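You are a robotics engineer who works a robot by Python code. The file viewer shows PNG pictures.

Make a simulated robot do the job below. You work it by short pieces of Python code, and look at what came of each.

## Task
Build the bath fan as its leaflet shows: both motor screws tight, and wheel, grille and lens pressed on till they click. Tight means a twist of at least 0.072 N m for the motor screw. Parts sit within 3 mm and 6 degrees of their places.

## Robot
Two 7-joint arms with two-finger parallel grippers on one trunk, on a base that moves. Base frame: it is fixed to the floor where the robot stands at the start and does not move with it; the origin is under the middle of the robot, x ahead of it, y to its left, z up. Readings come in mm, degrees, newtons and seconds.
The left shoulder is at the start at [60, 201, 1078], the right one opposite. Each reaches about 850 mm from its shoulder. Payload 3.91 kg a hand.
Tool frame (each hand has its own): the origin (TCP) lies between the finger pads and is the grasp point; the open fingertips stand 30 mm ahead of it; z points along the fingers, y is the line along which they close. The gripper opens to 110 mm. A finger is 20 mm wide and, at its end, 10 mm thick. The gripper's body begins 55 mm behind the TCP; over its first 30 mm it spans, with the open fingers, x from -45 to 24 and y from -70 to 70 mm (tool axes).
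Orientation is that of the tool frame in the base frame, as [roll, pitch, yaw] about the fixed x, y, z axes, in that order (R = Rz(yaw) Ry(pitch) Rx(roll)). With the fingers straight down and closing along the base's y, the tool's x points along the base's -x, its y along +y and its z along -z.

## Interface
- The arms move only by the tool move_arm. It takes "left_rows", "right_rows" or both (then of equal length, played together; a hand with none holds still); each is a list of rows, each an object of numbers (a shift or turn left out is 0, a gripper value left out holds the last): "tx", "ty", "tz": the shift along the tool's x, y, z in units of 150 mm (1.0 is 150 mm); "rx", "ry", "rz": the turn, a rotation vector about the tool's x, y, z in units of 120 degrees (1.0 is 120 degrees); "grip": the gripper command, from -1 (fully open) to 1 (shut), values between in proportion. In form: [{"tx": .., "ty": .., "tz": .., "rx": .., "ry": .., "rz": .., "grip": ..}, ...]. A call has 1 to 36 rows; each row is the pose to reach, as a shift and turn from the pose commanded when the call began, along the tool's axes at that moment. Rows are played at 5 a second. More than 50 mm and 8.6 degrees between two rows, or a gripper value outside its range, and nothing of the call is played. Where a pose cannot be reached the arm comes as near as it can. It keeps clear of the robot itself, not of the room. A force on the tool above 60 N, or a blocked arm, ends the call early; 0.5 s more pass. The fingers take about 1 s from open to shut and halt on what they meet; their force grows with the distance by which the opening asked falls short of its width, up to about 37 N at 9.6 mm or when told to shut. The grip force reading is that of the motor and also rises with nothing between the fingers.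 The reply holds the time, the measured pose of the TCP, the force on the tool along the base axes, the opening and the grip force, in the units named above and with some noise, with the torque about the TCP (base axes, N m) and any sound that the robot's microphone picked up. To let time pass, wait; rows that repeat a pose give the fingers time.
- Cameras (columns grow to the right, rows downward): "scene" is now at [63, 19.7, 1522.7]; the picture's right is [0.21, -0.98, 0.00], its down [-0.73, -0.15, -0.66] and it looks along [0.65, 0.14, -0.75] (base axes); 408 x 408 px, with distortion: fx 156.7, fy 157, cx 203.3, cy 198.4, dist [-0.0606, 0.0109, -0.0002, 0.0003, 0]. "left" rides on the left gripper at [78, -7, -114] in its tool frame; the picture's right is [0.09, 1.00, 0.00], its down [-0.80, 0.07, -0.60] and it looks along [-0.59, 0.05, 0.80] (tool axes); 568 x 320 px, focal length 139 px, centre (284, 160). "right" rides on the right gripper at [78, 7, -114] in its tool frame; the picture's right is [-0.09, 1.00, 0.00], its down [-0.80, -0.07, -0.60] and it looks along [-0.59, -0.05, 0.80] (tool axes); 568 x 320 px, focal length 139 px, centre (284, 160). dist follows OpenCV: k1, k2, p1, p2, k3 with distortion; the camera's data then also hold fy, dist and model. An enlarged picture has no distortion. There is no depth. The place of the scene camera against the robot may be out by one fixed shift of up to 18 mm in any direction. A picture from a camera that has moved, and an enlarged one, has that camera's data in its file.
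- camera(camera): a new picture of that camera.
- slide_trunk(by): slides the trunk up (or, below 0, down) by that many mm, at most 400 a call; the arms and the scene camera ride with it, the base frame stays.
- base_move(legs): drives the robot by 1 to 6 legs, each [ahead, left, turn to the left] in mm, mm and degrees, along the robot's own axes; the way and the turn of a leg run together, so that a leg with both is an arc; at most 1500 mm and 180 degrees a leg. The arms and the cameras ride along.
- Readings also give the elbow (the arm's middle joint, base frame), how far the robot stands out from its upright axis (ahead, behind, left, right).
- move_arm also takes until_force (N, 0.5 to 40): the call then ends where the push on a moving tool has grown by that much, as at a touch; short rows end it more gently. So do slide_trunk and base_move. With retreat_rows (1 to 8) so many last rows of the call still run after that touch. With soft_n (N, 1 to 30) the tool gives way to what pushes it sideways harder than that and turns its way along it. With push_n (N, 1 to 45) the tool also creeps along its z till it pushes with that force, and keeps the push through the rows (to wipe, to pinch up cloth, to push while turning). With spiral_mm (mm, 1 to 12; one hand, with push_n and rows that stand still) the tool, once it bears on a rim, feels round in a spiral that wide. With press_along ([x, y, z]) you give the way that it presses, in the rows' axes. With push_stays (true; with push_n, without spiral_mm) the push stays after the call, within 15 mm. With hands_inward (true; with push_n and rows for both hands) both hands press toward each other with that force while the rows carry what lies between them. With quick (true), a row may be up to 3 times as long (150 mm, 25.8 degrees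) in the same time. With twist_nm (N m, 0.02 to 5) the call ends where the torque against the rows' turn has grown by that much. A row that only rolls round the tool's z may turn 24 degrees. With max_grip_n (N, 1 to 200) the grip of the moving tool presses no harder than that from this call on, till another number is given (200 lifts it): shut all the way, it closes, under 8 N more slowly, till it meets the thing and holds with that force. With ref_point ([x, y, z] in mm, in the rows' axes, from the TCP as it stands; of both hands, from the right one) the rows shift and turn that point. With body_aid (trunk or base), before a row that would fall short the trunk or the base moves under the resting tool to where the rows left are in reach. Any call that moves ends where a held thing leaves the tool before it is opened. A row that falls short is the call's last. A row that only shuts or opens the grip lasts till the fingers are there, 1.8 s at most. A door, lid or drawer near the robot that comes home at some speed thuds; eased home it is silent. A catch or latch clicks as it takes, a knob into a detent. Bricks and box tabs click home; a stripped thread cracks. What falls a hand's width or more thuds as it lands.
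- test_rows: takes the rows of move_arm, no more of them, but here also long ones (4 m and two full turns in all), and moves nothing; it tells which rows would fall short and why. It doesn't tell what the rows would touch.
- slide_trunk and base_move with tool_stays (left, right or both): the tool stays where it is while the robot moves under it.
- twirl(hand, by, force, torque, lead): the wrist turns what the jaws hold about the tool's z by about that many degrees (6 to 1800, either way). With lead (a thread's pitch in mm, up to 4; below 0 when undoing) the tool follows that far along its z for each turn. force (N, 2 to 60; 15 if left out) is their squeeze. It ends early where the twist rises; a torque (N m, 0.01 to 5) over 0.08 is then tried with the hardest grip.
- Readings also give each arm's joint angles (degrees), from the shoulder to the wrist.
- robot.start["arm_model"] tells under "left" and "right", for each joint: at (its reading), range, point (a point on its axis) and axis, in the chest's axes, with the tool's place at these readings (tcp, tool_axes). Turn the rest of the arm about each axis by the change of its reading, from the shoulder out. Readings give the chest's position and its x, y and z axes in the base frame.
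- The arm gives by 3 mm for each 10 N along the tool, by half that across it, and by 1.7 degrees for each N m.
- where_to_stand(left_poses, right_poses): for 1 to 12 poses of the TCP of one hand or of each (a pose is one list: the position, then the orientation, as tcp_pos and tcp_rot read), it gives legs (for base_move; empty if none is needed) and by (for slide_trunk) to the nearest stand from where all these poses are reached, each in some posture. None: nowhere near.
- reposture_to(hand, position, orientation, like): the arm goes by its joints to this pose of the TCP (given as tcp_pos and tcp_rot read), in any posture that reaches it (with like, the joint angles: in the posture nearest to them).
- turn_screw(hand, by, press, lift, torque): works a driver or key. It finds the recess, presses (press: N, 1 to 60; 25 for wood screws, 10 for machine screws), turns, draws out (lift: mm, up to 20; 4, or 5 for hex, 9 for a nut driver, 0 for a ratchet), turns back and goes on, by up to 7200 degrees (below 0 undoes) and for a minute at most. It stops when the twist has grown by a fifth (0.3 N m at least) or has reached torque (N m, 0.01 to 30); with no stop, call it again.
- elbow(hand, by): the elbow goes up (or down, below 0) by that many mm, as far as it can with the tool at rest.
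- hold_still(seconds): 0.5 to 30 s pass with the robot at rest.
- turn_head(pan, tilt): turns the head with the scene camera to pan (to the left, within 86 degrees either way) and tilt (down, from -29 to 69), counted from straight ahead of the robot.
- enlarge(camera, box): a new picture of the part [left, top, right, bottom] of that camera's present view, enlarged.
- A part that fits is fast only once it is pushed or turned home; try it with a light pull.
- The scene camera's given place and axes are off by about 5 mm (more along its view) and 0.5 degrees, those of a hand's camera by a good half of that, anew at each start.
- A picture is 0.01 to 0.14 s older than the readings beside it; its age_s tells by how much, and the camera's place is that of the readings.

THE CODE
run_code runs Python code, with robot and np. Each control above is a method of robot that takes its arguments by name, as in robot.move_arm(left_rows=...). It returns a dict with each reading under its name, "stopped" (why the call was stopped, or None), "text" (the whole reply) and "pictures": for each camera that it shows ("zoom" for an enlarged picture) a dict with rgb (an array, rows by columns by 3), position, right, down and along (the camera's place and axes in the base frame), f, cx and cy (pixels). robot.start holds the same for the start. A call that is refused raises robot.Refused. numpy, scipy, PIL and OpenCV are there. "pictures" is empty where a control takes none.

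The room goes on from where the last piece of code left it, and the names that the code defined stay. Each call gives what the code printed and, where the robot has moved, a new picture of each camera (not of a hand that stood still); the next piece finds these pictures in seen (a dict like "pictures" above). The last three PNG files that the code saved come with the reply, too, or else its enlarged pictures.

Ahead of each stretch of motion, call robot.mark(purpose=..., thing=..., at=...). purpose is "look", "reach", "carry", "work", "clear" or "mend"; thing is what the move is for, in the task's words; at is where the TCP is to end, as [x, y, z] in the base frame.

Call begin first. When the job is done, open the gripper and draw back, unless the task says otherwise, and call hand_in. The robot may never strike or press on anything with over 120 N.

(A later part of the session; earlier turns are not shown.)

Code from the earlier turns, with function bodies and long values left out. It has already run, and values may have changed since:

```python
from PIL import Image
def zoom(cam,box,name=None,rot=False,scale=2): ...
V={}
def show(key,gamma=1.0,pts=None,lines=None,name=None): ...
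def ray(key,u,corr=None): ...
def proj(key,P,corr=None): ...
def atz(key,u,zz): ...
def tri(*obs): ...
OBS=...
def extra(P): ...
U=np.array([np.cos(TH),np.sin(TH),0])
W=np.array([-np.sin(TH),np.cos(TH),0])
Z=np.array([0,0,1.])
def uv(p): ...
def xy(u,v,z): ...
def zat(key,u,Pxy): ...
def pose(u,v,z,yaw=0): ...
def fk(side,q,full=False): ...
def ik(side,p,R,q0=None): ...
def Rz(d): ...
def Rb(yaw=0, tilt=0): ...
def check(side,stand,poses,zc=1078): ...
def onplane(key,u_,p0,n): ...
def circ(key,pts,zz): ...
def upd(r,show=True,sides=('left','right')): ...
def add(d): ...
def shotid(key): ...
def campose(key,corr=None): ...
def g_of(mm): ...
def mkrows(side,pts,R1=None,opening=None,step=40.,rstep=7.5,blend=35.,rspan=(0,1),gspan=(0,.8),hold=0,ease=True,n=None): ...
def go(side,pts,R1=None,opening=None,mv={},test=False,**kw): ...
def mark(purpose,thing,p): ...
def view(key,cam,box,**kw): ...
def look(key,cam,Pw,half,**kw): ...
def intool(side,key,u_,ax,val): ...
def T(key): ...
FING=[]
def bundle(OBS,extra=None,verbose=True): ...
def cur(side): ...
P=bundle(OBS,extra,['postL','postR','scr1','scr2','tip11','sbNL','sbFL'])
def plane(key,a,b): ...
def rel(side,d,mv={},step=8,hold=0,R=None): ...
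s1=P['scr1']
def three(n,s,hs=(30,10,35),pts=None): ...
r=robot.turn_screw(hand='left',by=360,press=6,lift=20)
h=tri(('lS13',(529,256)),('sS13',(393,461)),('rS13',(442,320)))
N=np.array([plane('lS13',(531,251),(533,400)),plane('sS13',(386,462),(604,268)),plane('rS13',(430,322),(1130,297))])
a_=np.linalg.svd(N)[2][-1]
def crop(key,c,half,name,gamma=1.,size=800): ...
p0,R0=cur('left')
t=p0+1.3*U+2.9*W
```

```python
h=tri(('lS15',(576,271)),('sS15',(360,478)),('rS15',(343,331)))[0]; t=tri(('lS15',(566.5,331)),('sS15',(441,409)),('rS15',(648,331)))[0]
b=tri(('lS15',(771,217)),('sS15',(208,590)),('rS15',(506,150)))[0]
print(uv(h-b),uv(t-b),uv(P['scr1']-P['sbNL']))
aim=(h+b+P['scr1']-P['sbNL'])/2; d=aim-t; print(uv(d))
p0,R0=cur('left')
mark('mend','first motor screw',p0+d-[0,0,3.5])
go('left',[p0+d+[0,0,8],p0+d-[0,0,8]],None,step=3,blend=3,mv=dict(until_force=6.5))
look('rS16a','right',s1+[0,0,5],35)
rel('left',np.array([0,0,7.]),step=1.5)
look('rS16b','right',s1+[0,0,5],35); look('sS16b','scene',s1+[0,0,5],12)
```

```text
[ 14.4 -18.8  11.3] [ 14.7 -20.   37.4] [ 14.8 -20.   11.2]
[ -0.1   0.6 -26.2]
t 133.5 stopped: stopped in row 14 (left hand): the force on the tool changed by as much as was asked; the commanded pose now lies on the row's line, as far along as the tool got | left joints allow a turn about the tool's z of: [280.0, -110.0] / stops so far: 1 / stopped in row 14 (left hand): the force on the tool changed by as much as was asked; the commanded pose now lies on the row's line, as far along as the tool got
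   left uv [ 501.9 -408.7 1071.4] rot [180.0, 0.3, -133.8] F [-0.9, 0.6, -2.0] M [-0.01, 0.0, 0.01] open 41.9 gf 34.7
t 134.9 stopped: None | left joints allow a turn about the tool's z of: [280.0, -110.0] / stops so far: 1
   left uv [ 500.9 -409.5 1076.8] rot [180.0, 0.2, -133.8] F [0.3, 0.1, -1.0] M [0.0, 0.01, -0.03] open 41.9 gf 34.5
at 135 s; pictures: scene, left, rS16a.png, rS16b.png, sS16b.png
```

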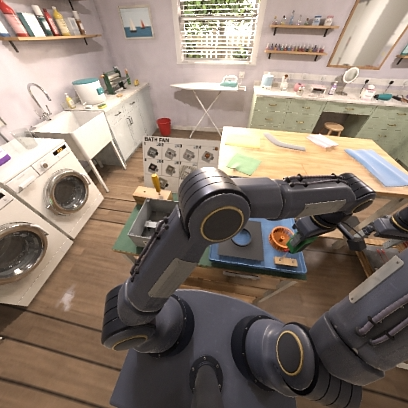

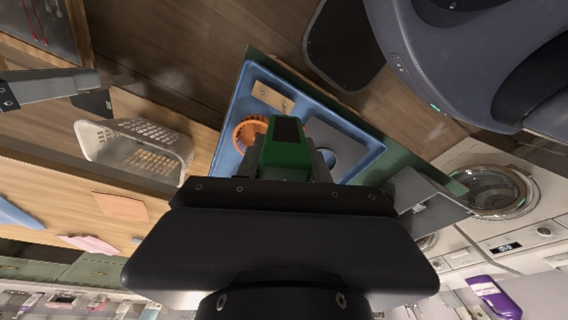

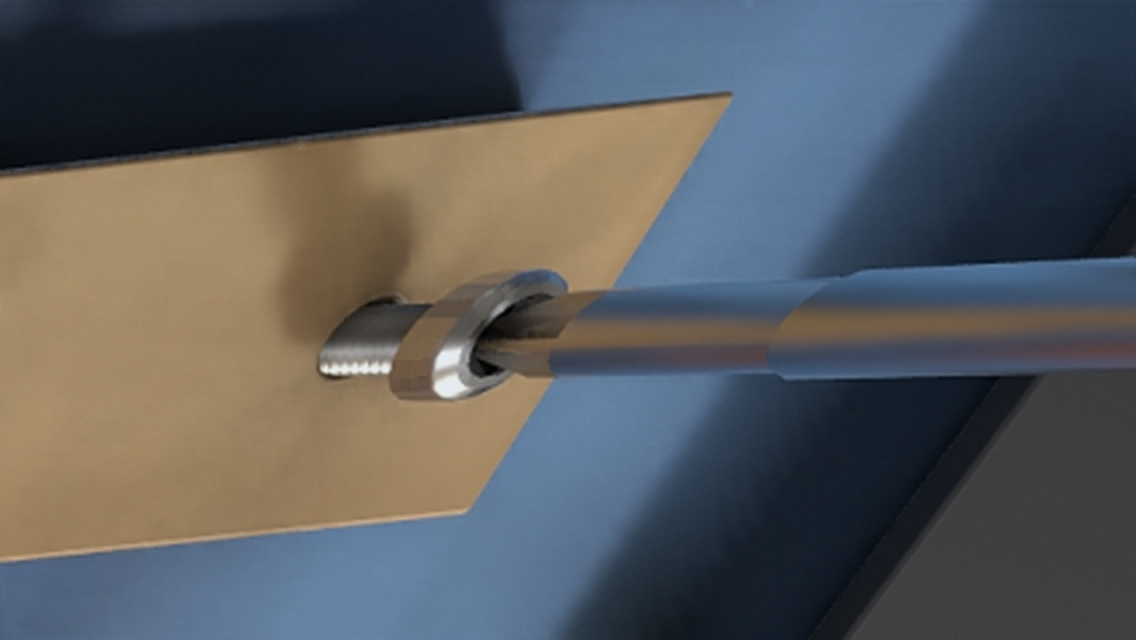

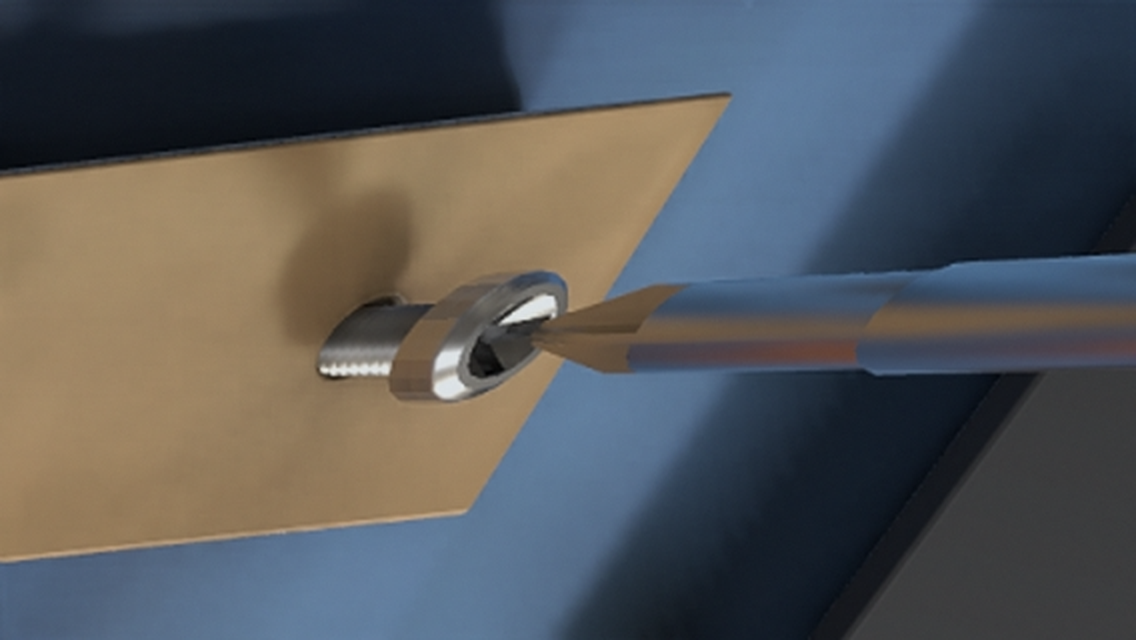

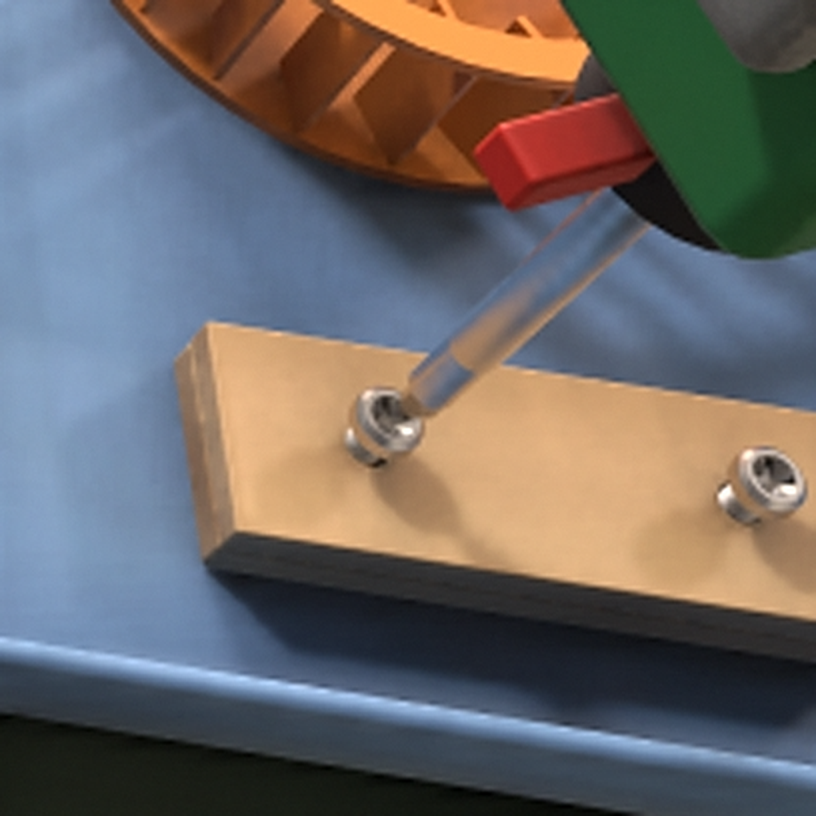

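```python
def atx(key,u_,x):
    p,d=ray(key,u_); return p+d*(x-p[0])/d[0]
print([atx(T('lF1'),u_,10) for u_ in [(234,178),(150,185),(90,284),(35,290),(0,337),(917,230),(993,248),(1046,350),(1107,367),(1134,412)]])
print([atx(T('lF0'),u_,10) for u_ in [(319,180),(270,186),(238,234),(203,240),(82,378),(803,218),(850,226),(885,283),(918,293),(1030,445)]])
g=tri(('sH2',(226,411)),('lH2',(646,296))); print('guide',uv(g[0]),g[1])
g=tri(('sH2',(205,410)),('lH2',(669,297)),('rH2',(722,228))); print('guide',uv(g[0]),g[1])
print([uv(atz('lM9',u_,g[0][2])) for u_ in [(335,246),(334,425),(855,295),(822,472)]])
# screw head diameter, shank
print(np.linalg.norm(atz('lS11',(531,292),888)-atz('lS11',(581,292),888)))
print('post hole',np.linalg.norm(atz('lM9',(553,358),895)-atz('lM9',(618,358),895)),'strap hole',np.linalg.norm(atz('lM9',(537,372),897)-atz('lM9',(624,372),897)))
print('wall',uv(atz('lH6',(700,345),965)),uv(atz('lH6',(787,285),965)),uv(atz('lH6',(0,260),965)),uv(atz('lH6',(0,188),965)))
look('lS16','left',s1+[0,0,5],30); crop('lS16',proj('lS16',s1),80,'a.png',.8)
```

```text
[array([ 10. , -41.7,  29.7]), array([ 10. , -50.8,  26.2]), array([ 10. , -50.9,   3. ]), array([ 10. , -55.8,   1. ]), array([ 10. , -56.2,  -8. ]), array([10. , 41.9, 29.7]), array([10. , 50.6, 26.4]), array([10. , 50.2,  3.4]), array([10. , 56.1,  0.9]), array([10. , 56.1, -7.4])]
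[array([ 10. , -55.7,  29.7]), array([ 10. , -64.9,  25. ]), array([ 10. , -63.9,   4. ]), array([ 10. , -69.3,   0.9]), array([ 10. , -69.9, -38.7]), array([10. , 54.9, 29.1]), array([10. , 65.3, 26.8]), array([10. , 64.3,  2.9]), array([10. , 69.9,  0. ]), array([ 10. ,  69.8, -40.8])]
guide [558.  178.4 905. ] [0.5, 0.5]
guide [559.2 189.8 900.6] [0.2, 0.2, 0.1]
[array([596.6,  34.1, 900.6]), array([596.5,  45.6, 900.6]), array([557.9,  33.9, 900.6]), array([557.9,  45.6, 900.6])]
8.920019871102841
post hole 5.167076425111227 strap hole 6.848434546389853
wall [481.6  15.1 965. ] [478.6  12.  965. ] [527.1  15.  965. ] [528.7  12.  965. ]
at 135 s; pictures: lS16.png, a.png
```

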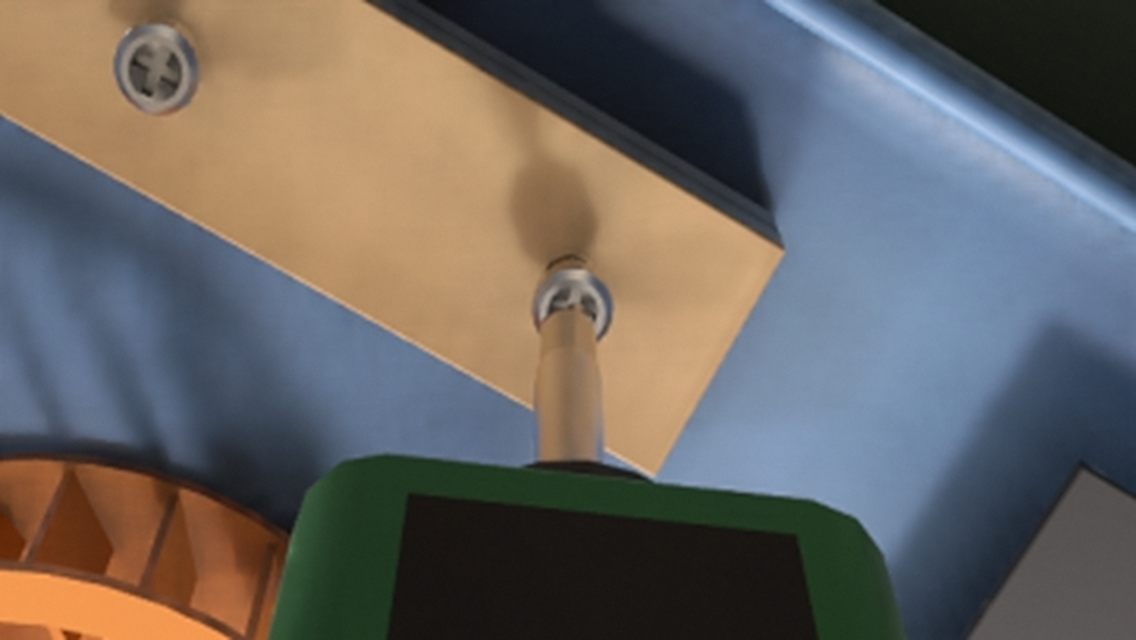

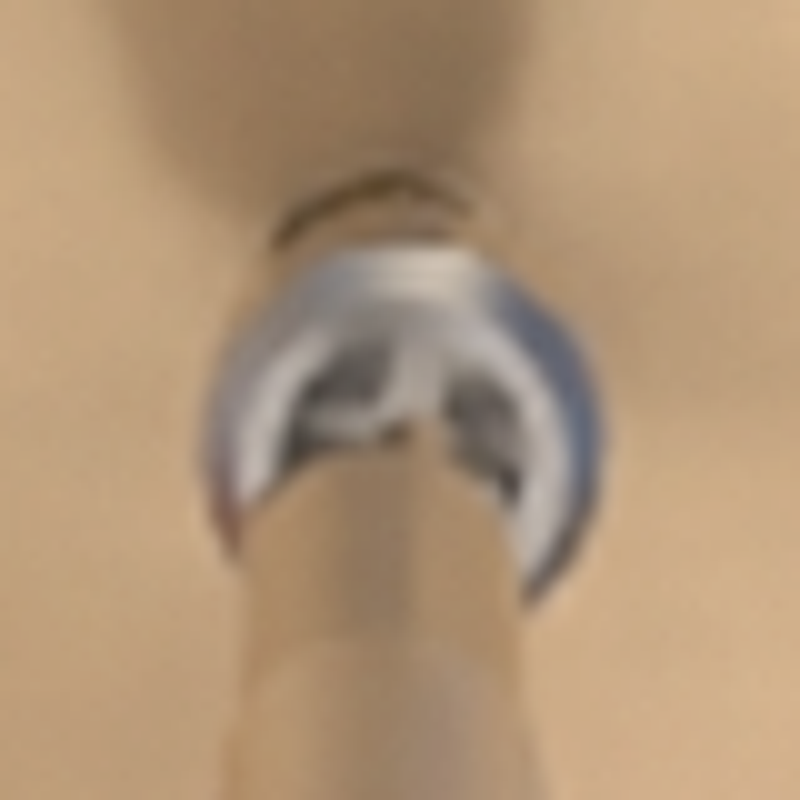

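```python
p0,R0=cur('left')
Lr=mkrows('left',[p0+[0,0,60],xy(540,-150,1180),xy(600,370,1180)],Rb(0),rspan=(.1,.8))
s1h=P['scr1']+0.7*W
Rr=mkrows('right',[xy(505,-440,1000),[s1h[0],s1h[1],945]],Rb(0),24)
print(len(Lr),len(Rr)); Rr=[{'tx':0.} for _ in range(len(Lr)-len(Rr)-4)]+Rr+[dict(Rr[-1]) for _ in range(4)]
tr=robot.test_rows(left_rows=Lr,right_rows=Rr)['text']; print(tr)
if tr.startswith('every row'):
    mark('reach','first motor screw',[s1h[0],s1h[1],914])
    upd(robot.move_arm(left_rows=Lr,right_rows=Rr))
    view('rS17','right',[225,95,335,160]); look('sS17','scene',s1+[0,0,15],16)
```

```text
23 11
every row is in reach
t 140.7 stopped: None | left joints allow a turn about the tool's z of: [140.0, -230.0] / right joints allow a turn about the tool's z of: [240.0, -190.0] / stops so far: 1
   left uv [ 601.2  370.6 1182. ] rot [179.9, -0.2, -157.8] F [0.1, 0.4, -3.5] M [0.03, -0.04, 0.01] open 41.9 gf 34.5
   right uv [ 502.4 -406.9  944.7] rot [-179.9, -0.3, -158.1] F [0.3, -0.7, 0.3] M [0.01, 0.0, -0.01] open 24.5 gf 0.1
at 141 s; pictures: scene, right, left, rS17.png, sS17.png
```

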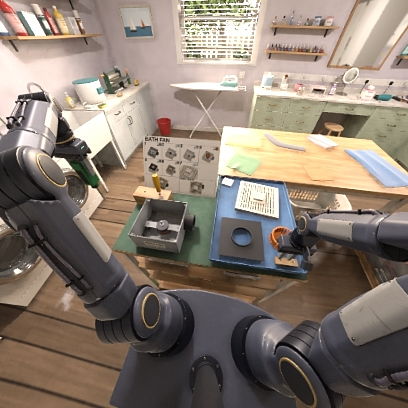

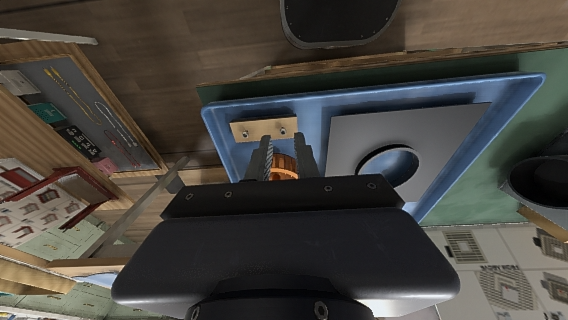

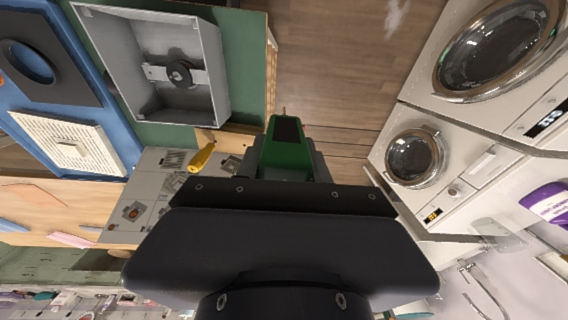

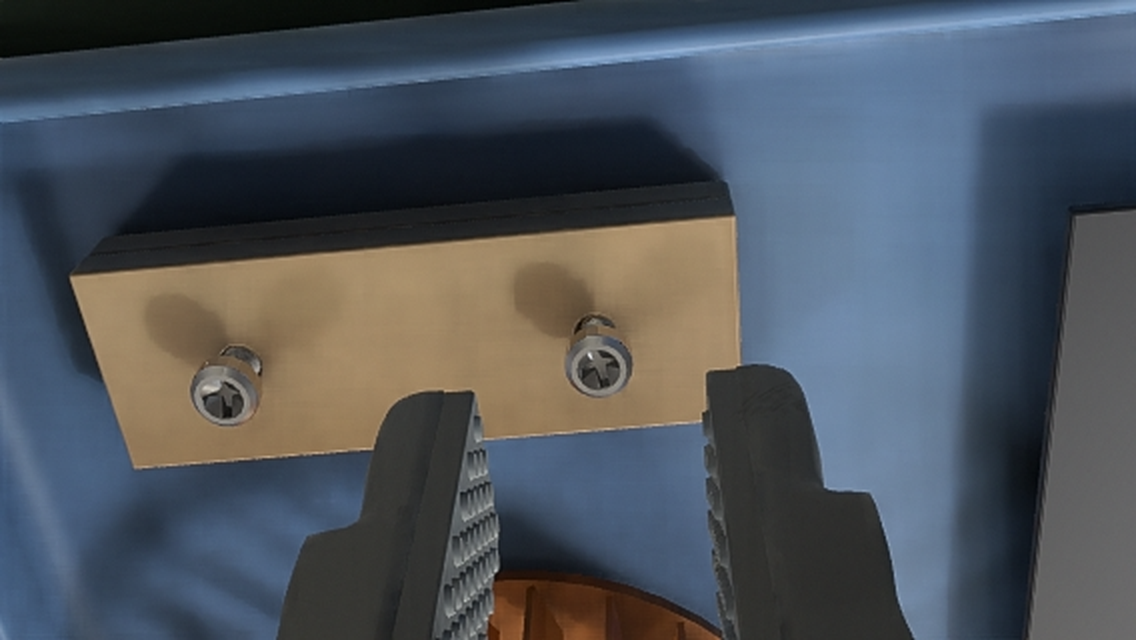

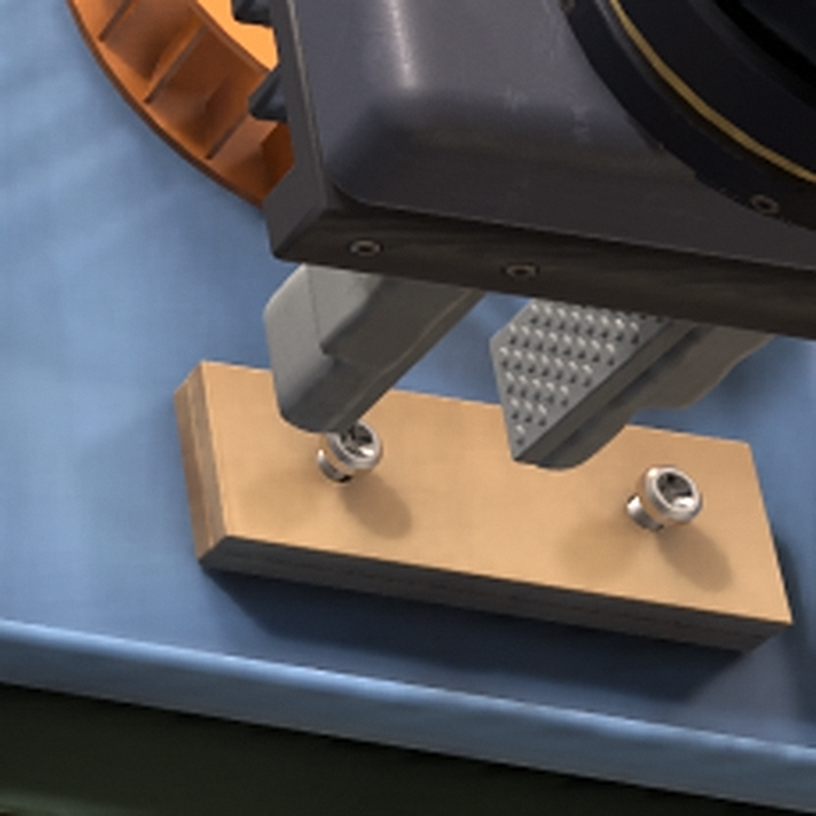

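```python
add({'sbNL':[('rS17',(735,215)),('sS17',(224,536))],'sbNR':[('rS17',(70,275)),('sS17',(792,622))],'sbFR':[('rS17',(135,469)),('sS17',(748,442))],'sbFL':[('sS17',(201,361))],
'scr2':[('rS17',(224,401)),('sS17',(675,491))],'pNR':[('rS17',(1071,213))],
's1b':[('rS17',(599.5,370)),('sS17',(355,440))],'ft':[('rS17',(473,391)),('sS17',(511,460))]})
FING+= [(T('rS17'),(473,391),np.array([10,-13.2,30.])),(T('rS17'),(707,371),np.array([10,13.2,30.]))]
P=bundle(OBS,extra,['postL','postR','scr1','scr2','s1b','ft','sbNL','hub'])
p0,R0=cur('right'); print(uv(p0),R0.T@(P['s1b']-p0),R0.T@(P['ft']-p0))
def camtool(key,X):
    # world point -> tool frame through the hand camera's own fitted pose
    p,R=campose(key); pt,Rt=campose(T(key)); return pt+Rt@R.T@(X-p)
print(camtool('rS17',P['s1b']),camtool('rS17',P['ft']),atz(T('rS17'),(473,391),30),atz(T('rS17'),(707,371),30))
print('hole',uv(atz('rS17',(594.5,332),878.7)),uv(atz('rS17',(241,362),878.7)))
```

```text
scene [-5.91, -1.47, 5.9, -0.08, -0.19, 0.14]
left [0.13, -3.2, -0.57, 0.06, -0.11, 0.21]
right [1.98, -0.24, 1.5, 0.26, -0.26, 0.06]
left0 [-1.05, -0.81, -0.63, 0.1, -0.07, -0.02]
left1 [-0.16, 0.26, 0.97, -0.06, 0.0, 0.03]
left@16.8 [0.75, 0.82, -0.23, 0.02, 0.02, 0.02]
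left@24.4 [-0.42, -0.47, -0.19, 0.03, -0.03, -0.01]
left@33.3 [0.27, 0.2, 0.12, -0.01, 0.02, 0.01]
left@9.2 [0.15, 0.02, 1.1, -0.09, 0.03, 0.01]
right0 [-0.42, 0.87, 0.38, -0.0, -0.05, -0.04]
right1 [0.59, 0.48, -0.28, -0.01, 0.02, 0.02]
right@140.7 [0.47, 0.45, -0.08, -0.02, 0.02, 0.01]
right@16.8 [-0.03, -0.06, -0.04, 0.01, 0.0, 0.04]
right@33.3 [-0.24, -0.59, -0.0, 0.01, -0.01, -0.04]
scene0 [0.52, 0.63, -0.5, -0.02, 0.01, -0.02]
scene1 [-0.35, -0.51, 0.23, -0.01, -0.0, -0.02]
scene@140.7 [-0.04, -0.16, 0.15, 0.03, -0.02, -0.01]
scene@16.8 [-0.15, 0.01, 0.32, -0.02, 0.01, 0.04]
scene@24.4 [0.09, 0.18, -0.27, 0.01, 0.01, 0.02]
scene@33.3 [-0.09, -0.13, 0.07, 0.02, -0.02, -0.01]
postL [577.6 183.8 894.3] [0.2, 0.0, 0.5, 0.1, 0.2, 0.3, 0.2]
postR [577.4  39.8 894.4] [0.1, 0.2, 0.1, 0.2, 0.3, 0.4]
scr1 [ 502.7 -407.3  889.6] [0.3, 0.2, 0.4, 0.8, 0.4, 0.3, 0.3, 0.2]
scr2 [ 502.7 -457.2  889.9] [0.2, 0.2, 0.2, 0.5, 0.0, 0.1, 0.3, 0.1]
s1b [ 503.2 -406.6  889.7] [0.1, 0.1]
ft [ 493.  -419.8  914.7] [0.0, 0.0]
sbNL [ 488.  -387.3  878.5] [0.1, 0.1, 0.1, 0.1, 0.2]
hub [ 601.9 -428.8  894.3] [0.1, 0.1, 0.1, 0.1, 0.0]
[ 502.3 -407.   944.4] [-1.1  0.5 54.7] [  9.2 -12.8  29.8]
[-0.8 -0.  54.7] [  9.5 -13.3  29.8] [  9.4 -13.3  30. ] [ 9.5 13.3 30. ]
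hole [ 502.6 -407.3  878.7] [ 502.5 -457.2  878.7]
at 141 s; pictures: none, as the robot has not moved
```

```python
rel('right',-30.6*Z-0.5*W,step=12)
upd(robot.move_arm(right_rows=[{'grip':1}],max_grip_n=16),sides=('right',))
PICKR=cur('right')
view('rS18','right',[245,115,325,165],gamma=.7); look('sS18','scene',s1+[0,0,15],16)
```

```text
t 141.8 stopped: None | right joints allow a turn about the tool's z of: [240.0, -200.0] / stops so far: 1
   right uv [ 502.6 -407.7  915.9] rot [-179.8, -0.3, -158.1] F [0.0, -0.3, -0.1] M [0.0, -0.02, -0.02] open 24.5 gf 0.1
t 143.6 stopped: None | right joints allow a turn about the tool's z of: [240.0, -200.0] / stops so far: 1
   right uv [ 502.5 -408.1  915.7] rot [-179.8, -0.1, -157.9] F [-0.7, 0.9, -0.9] M [-0.03, -0.02, -0.01] open 8.1 gf 14.4
at 144 s; pictures: scene, right, rS18.png, sS18.png
```

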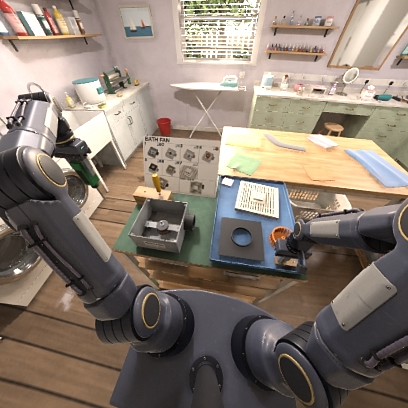

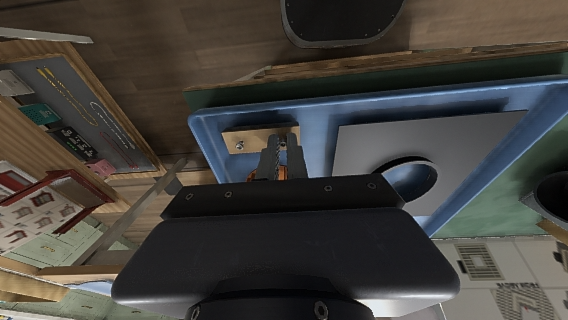

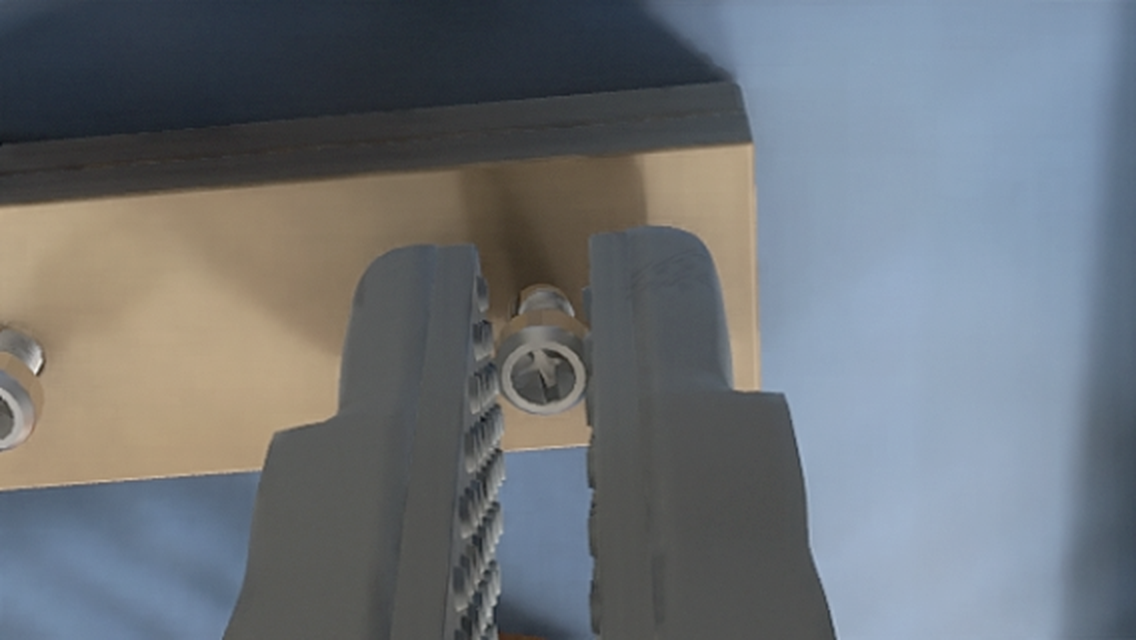

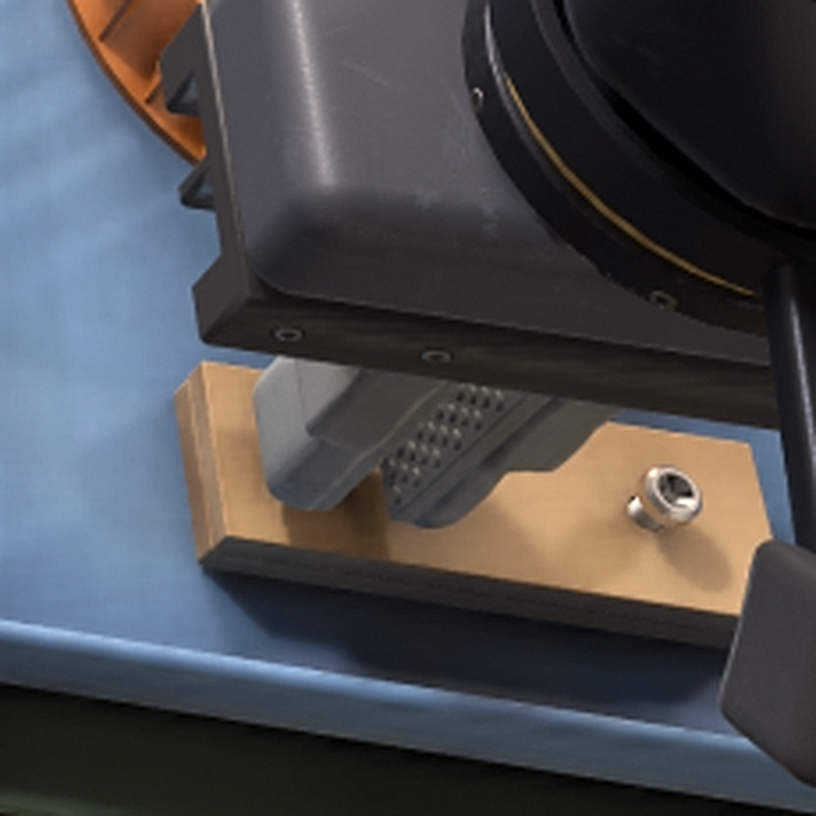

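```python
p0,R0=cur('right'); pR=P['postR']
mark('carry','first motor screw',[pR[0],pR[1],935])
pts=[p0+[0,0,70],xy(560,-90,1045),[pR[0],pR[1],1045],[pR[0],pR[1],1008]]
go('right',pts,Rb(0),test=True)
go('right',pts,Rb(0))
view('rS19','right',[240,95,330,160],gamma=.8); look('sS19','scene',pR+[0,0,45],20); look('lS19','left',pR+[0,0,50],50)
```

```text
16 every row is in reach
t 147.8 stopped: None | right joints allow a turn about the tool's z of: [150.0, -240.0] / stops so far: 1
   right uv [ 575.8   38.3 1008.7] rot [179.9, 0.1, -158.2] F [-0.4, 0.0, 0.0] M [0.02, 0.01, 0.02] open 8.1 gf 13.8
at 148 s; pictures: scene, right, rS19.png, sS19.png, lS19.png
```

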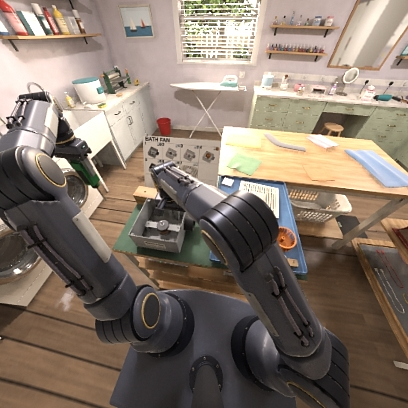

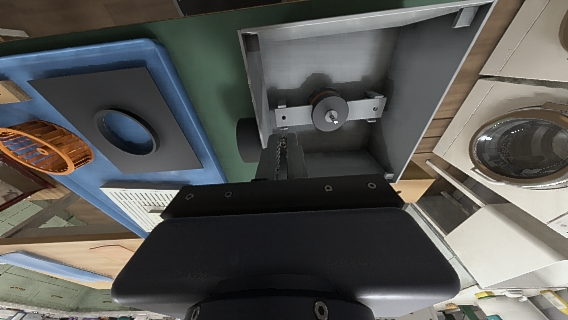

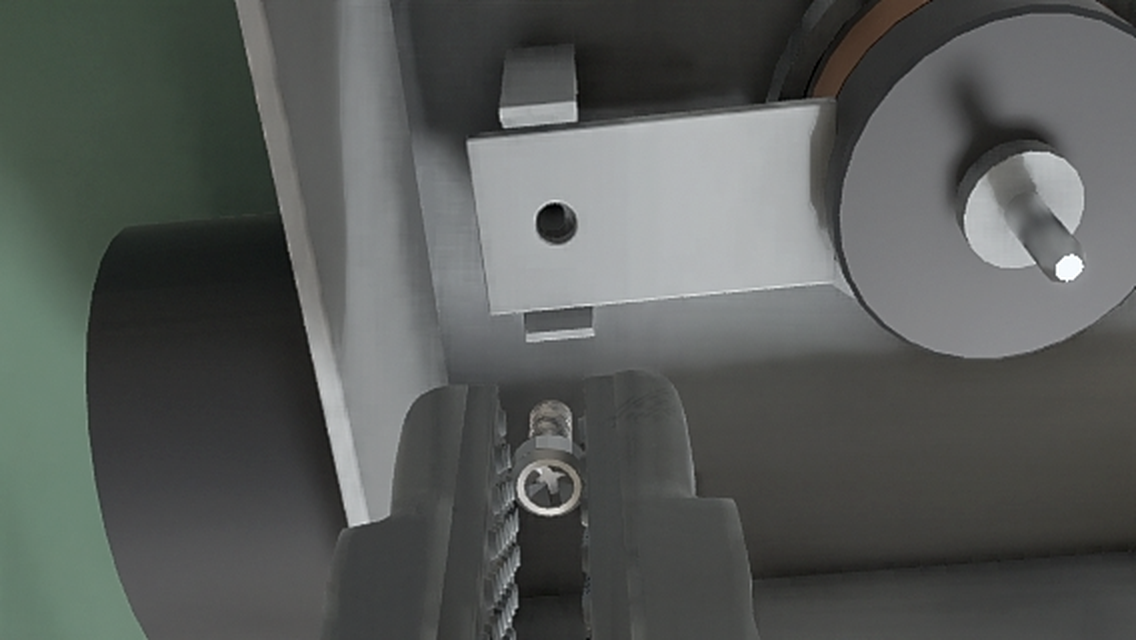

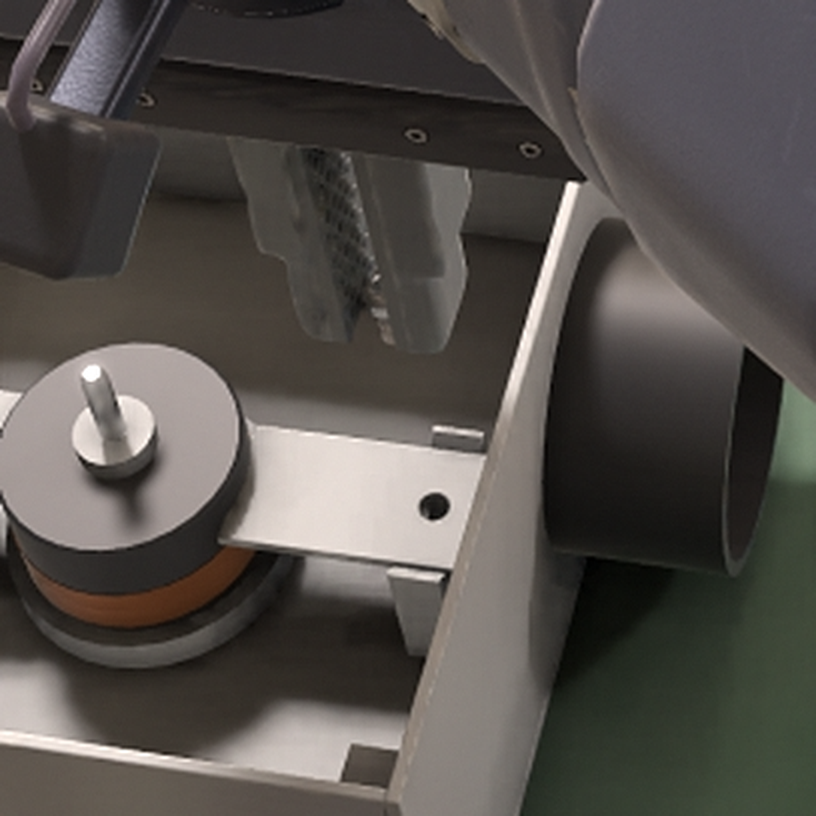

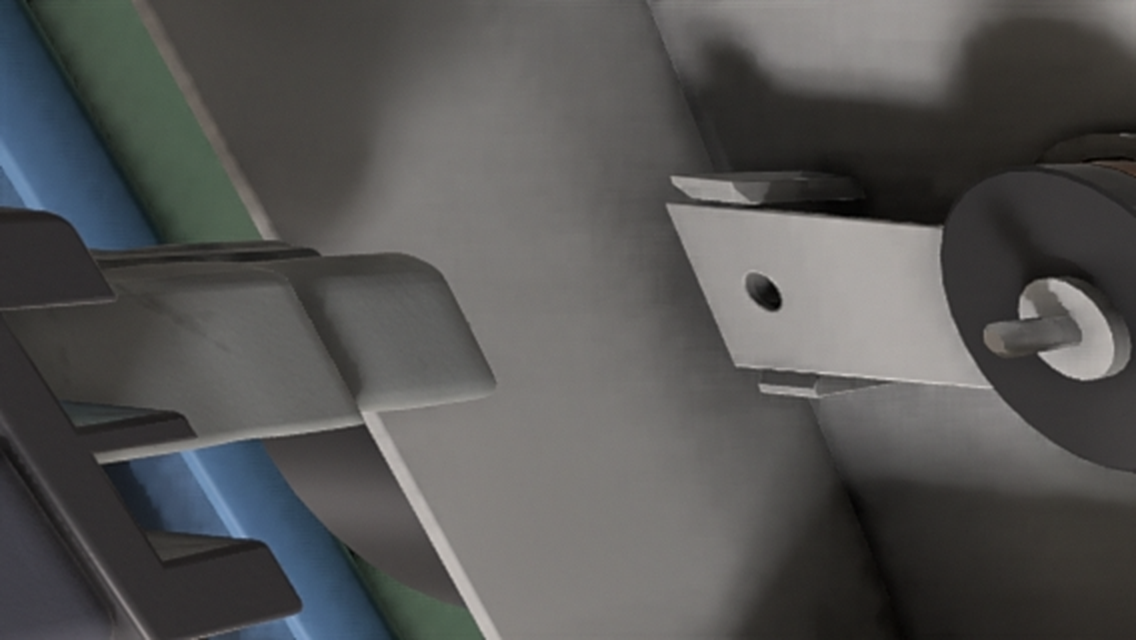

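```python
add({'stR':[('rS19',(556.5,222)),('sS19',(434,505)),('lS19',(763,290)),('sH9',(592.5,456.5))],
'shaftH':[('rS19',(1070,267.5)),('sS19',(93,374)),('lS19',(995,337)),('sH9',(404.5,384))],
'stc1':[('rS19',(467,141)),('lS19',(667,204))],'stc2':[('rS19',(490,315)),('lS19',(735,367))],'hNR':[('sS19',(400,801))]})
P=bundle(OBS,extra,['postL','postR','stR','stL','shaftH','stc1','stc2','hNR'])
hd=atz(T('rS19'),(549,487),25.8); print('head',hd,atz(T('rS18'),(543.5,378),25.8),'tip',atx(T('rS19'),(551,420),hd[0]))
print('hole in tool',camtool('rS19',P['stR']),camtool('rS19',P['postR']))
p0,R0=cur('right'); print(uv(p0),uv(R0[:,2]*100))
```

```text
scene [-5.93, -1.23, 5.87, -0.08, -0.19, 0.11]
left [0.15, -3.21, -0.44, 0.06, -0.11, 0.18]
right [2.03, -0.29, 1.46, 0.23, -0.25, 0.02]
left0 [-1.11, -0.98, -0.7, 0.11, -0.07, -0.03]
left1 [-0.12, 0.12, 0.92, -0.05, 0.0, 0.02]
left@147.8 [-0.23, 0.46, 0.15, -0.02, -0.01, -0.0]
left@16.8 [0.9, 0.69, -0.16, 0.03, 0.03, 0.02]
left@24.4 [-0.26, -0.46, -0.2, 0.03, -0.02, -0.01]
left@33.3 [0.28, 0.12, 0.09, -0.01, 0.02, 0.01]
left@9.2 [0.22, -0.04, 1.07, -0.09, 0.03, 0.0]
right0 [-0.53, 0.78, 0.45, 0.01, -0.06, -0.02]
right1 [0.58, 0.38, -0.24, 0.0, 0.02, 0.03]
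right@140.7 [0.35, 0.43, -0.02, -0.02, 0.02, 0.01]
right@147.8 [0.48, 0.26, -0.21, -0.03, 0.03, -0.04]
right@16.8 [-0.06, -0.11, -0.03, 0.01, 0.0, 0.04]
right@33.3 [-0.23, -0.48, 0.05, 0.01, -0.01, -0.03]
scene0 [0.58, 0.63, -0.48, -0.01, 0.02, -0.02]
scene1 [-0.35, -0.55, 0.25, -0.01, -0.0, -0.03]
scene@140.7 [-0.03, -0.18, 0.16, 0.04, -0.02, -0.01]
scene@147.8 [-0.09, 0.09, -0.06, -0.01, -0.01, 0.01]
scene@16.8 [-0.14, -0.02, 0.33, -0.02, 0.01, 0.04]
scene@24.4 [0.11, 0.2, -0.27, 0.0, 0.01, 0.02]
scene@33.3 [-0.08, -0.16, 0.08, 0.02, -0.02, -0.01]
postL [577.3 183.8 894. ] [0.2, 0.0, 0.5, 0.1, 0.2, 0.3, 0.2]
postR [577.3  39.8 894.1] [0.1, 0.2, 0.1, 0.1, 0.3, 0.4]
stR [576.8  40.4 898.4] [0.1, 0.1, 0.1, 0.2]
stL [577.1 184.1 896.5] [0.2, 0.2]
shaftH [576.3 112.  935.9] [0.4, 0.1, 0.5, 0.3]
stc1 [562.7  27.5 897.9] [0.1, 0.1]
stc2 [592.   27.5 898. ] [0.3, 0.3]
hNR [477.8  12.  964.2] [0.4, 0.4, 0.9, 0.7, 0.1, 0.3, 0.5, 0.4, 0.2]
head [-2.  -0.  25.8] [-2.1 -0.  25.8] tip [-2.   0.1 42.5]
hole in tool [ -0.2   0.7 108.9] [ -0.6   0.1 113.1]
[ 576.    38.7 1007.8] [   0.2    0.2 -100. ]
at 148 s; pictures: none, as the robot has not moved
```

```python
rel('right',R0@np.array([1.0,0.5,64.]),step=18)
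view('rS20','right',[250,118,320,158],gamma=.7); look('sS20','scene',pR+[0,0,10],12,gamma=.7); look('lS20','left',pR+[0,0,15],35,gamma=.7)
```

```text
t 149.4 stopped: None | right joints allow a turn about the tool's z of: [150.0, -250.0] / stops so far: 1
   right uv [576.7  41.9 944.1] rot [179.9, 0.1, -158.2] F [-0.1, 0.3, -0.4] M [-0.01, -0.06, -0.03] open 8.1 gf 14.3
at 149 s; pictures: scene, right, rS20.png, sS20.png, lS20.png
```

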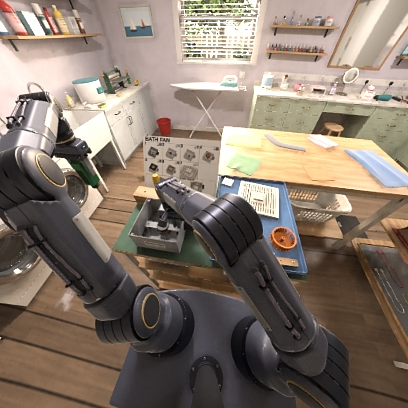

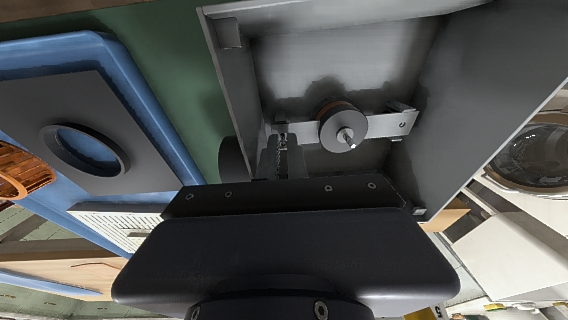

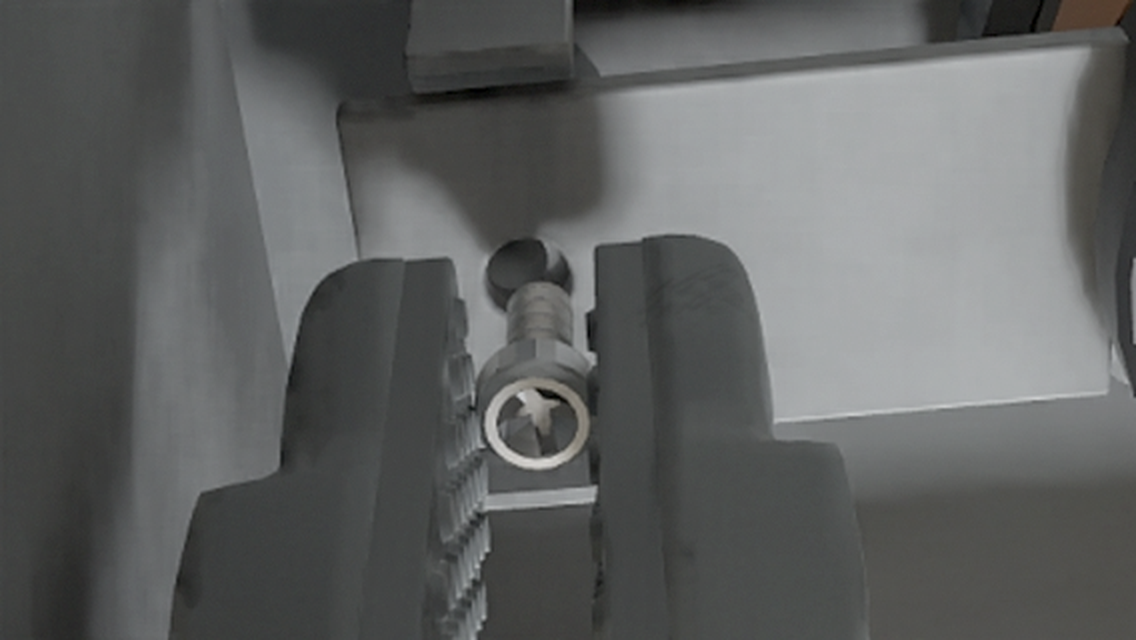

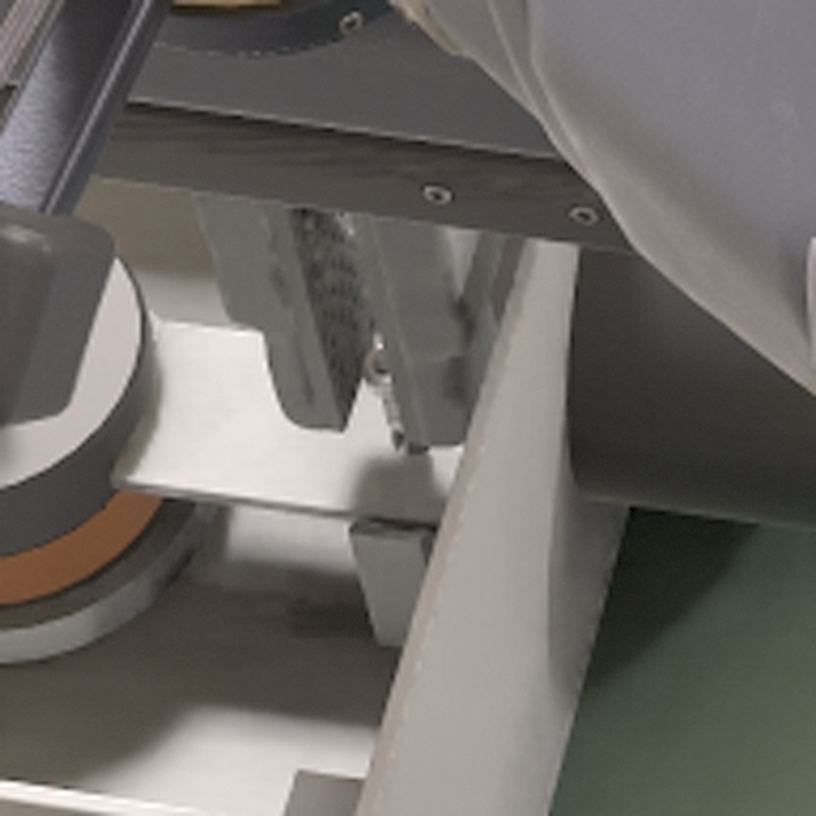

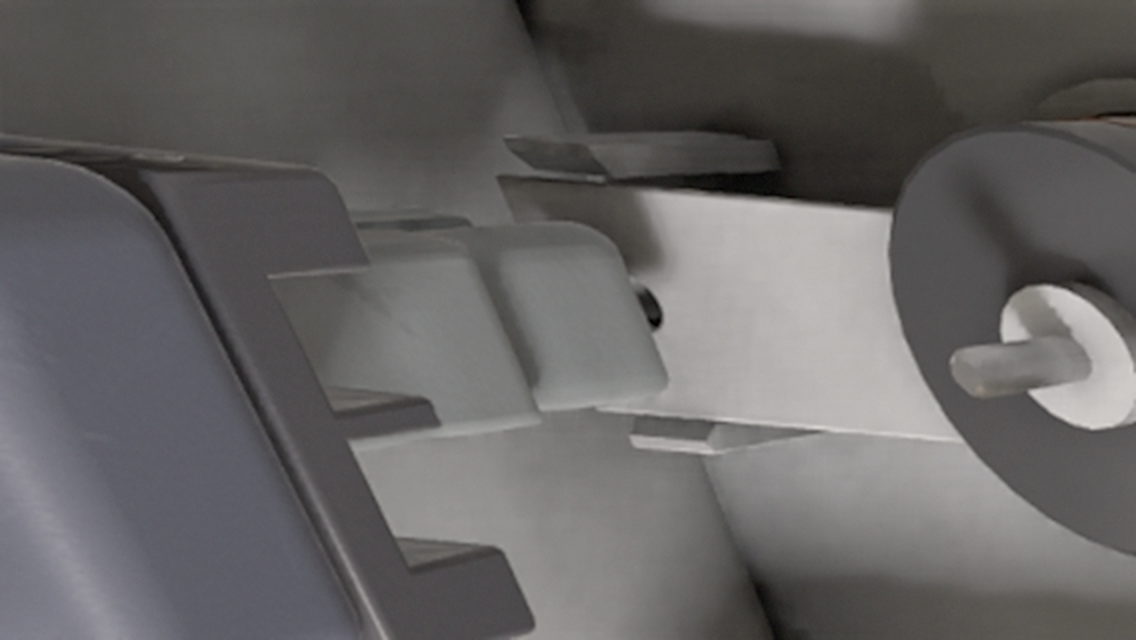

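```python
tp=atz(T('rS20'),(541,314),41.8); ho=atz(T('rS20'),(529,277),45.3); print(tp,ho)
d=ho-tp+np.array([-0.2,-0.6,0]); print(d)
p0,R0=cur('right'); q=p0+R0@np.array([d[0],d[1],1.5])
go('right',[q,q-13*Z],None,step=2.0,blend=1,ease=False,mv=dict(until_force=3))
view('rS21','right',[250,118,320,158],gamma=.7); look('sS21','scene',pR+[0,0,10],12,gamma=.7)
```

```text
[-1.6  0.2 41.8] [-0.1 -0.6 45.3]
[ 1.3 -1.4  3.5]
t 152.0 stopped: stopped in row 8 (right hand): the force on the tool changed by as much as was asked; the commanded pose now lies on the row's line, as far along as the tool got | right joints allow a turn about the tool's z of: [150.0, -250.0] / stops so far: 1 / stopped in row 8 (right hand): the force on the tool changed by as much as was asked; the commanded pose now lies on the row's line, as far along as the tool got
   right uv [575.4  39.5 931.1] rot [179.9, 0.1, -158.2] F [-0.1, -0.1, 0.9] M [0.02, -0.03, -0.02] open 8.1 gf 14.3
at 152 s; pictures: scene, right, rS21.png, sS21.png
```

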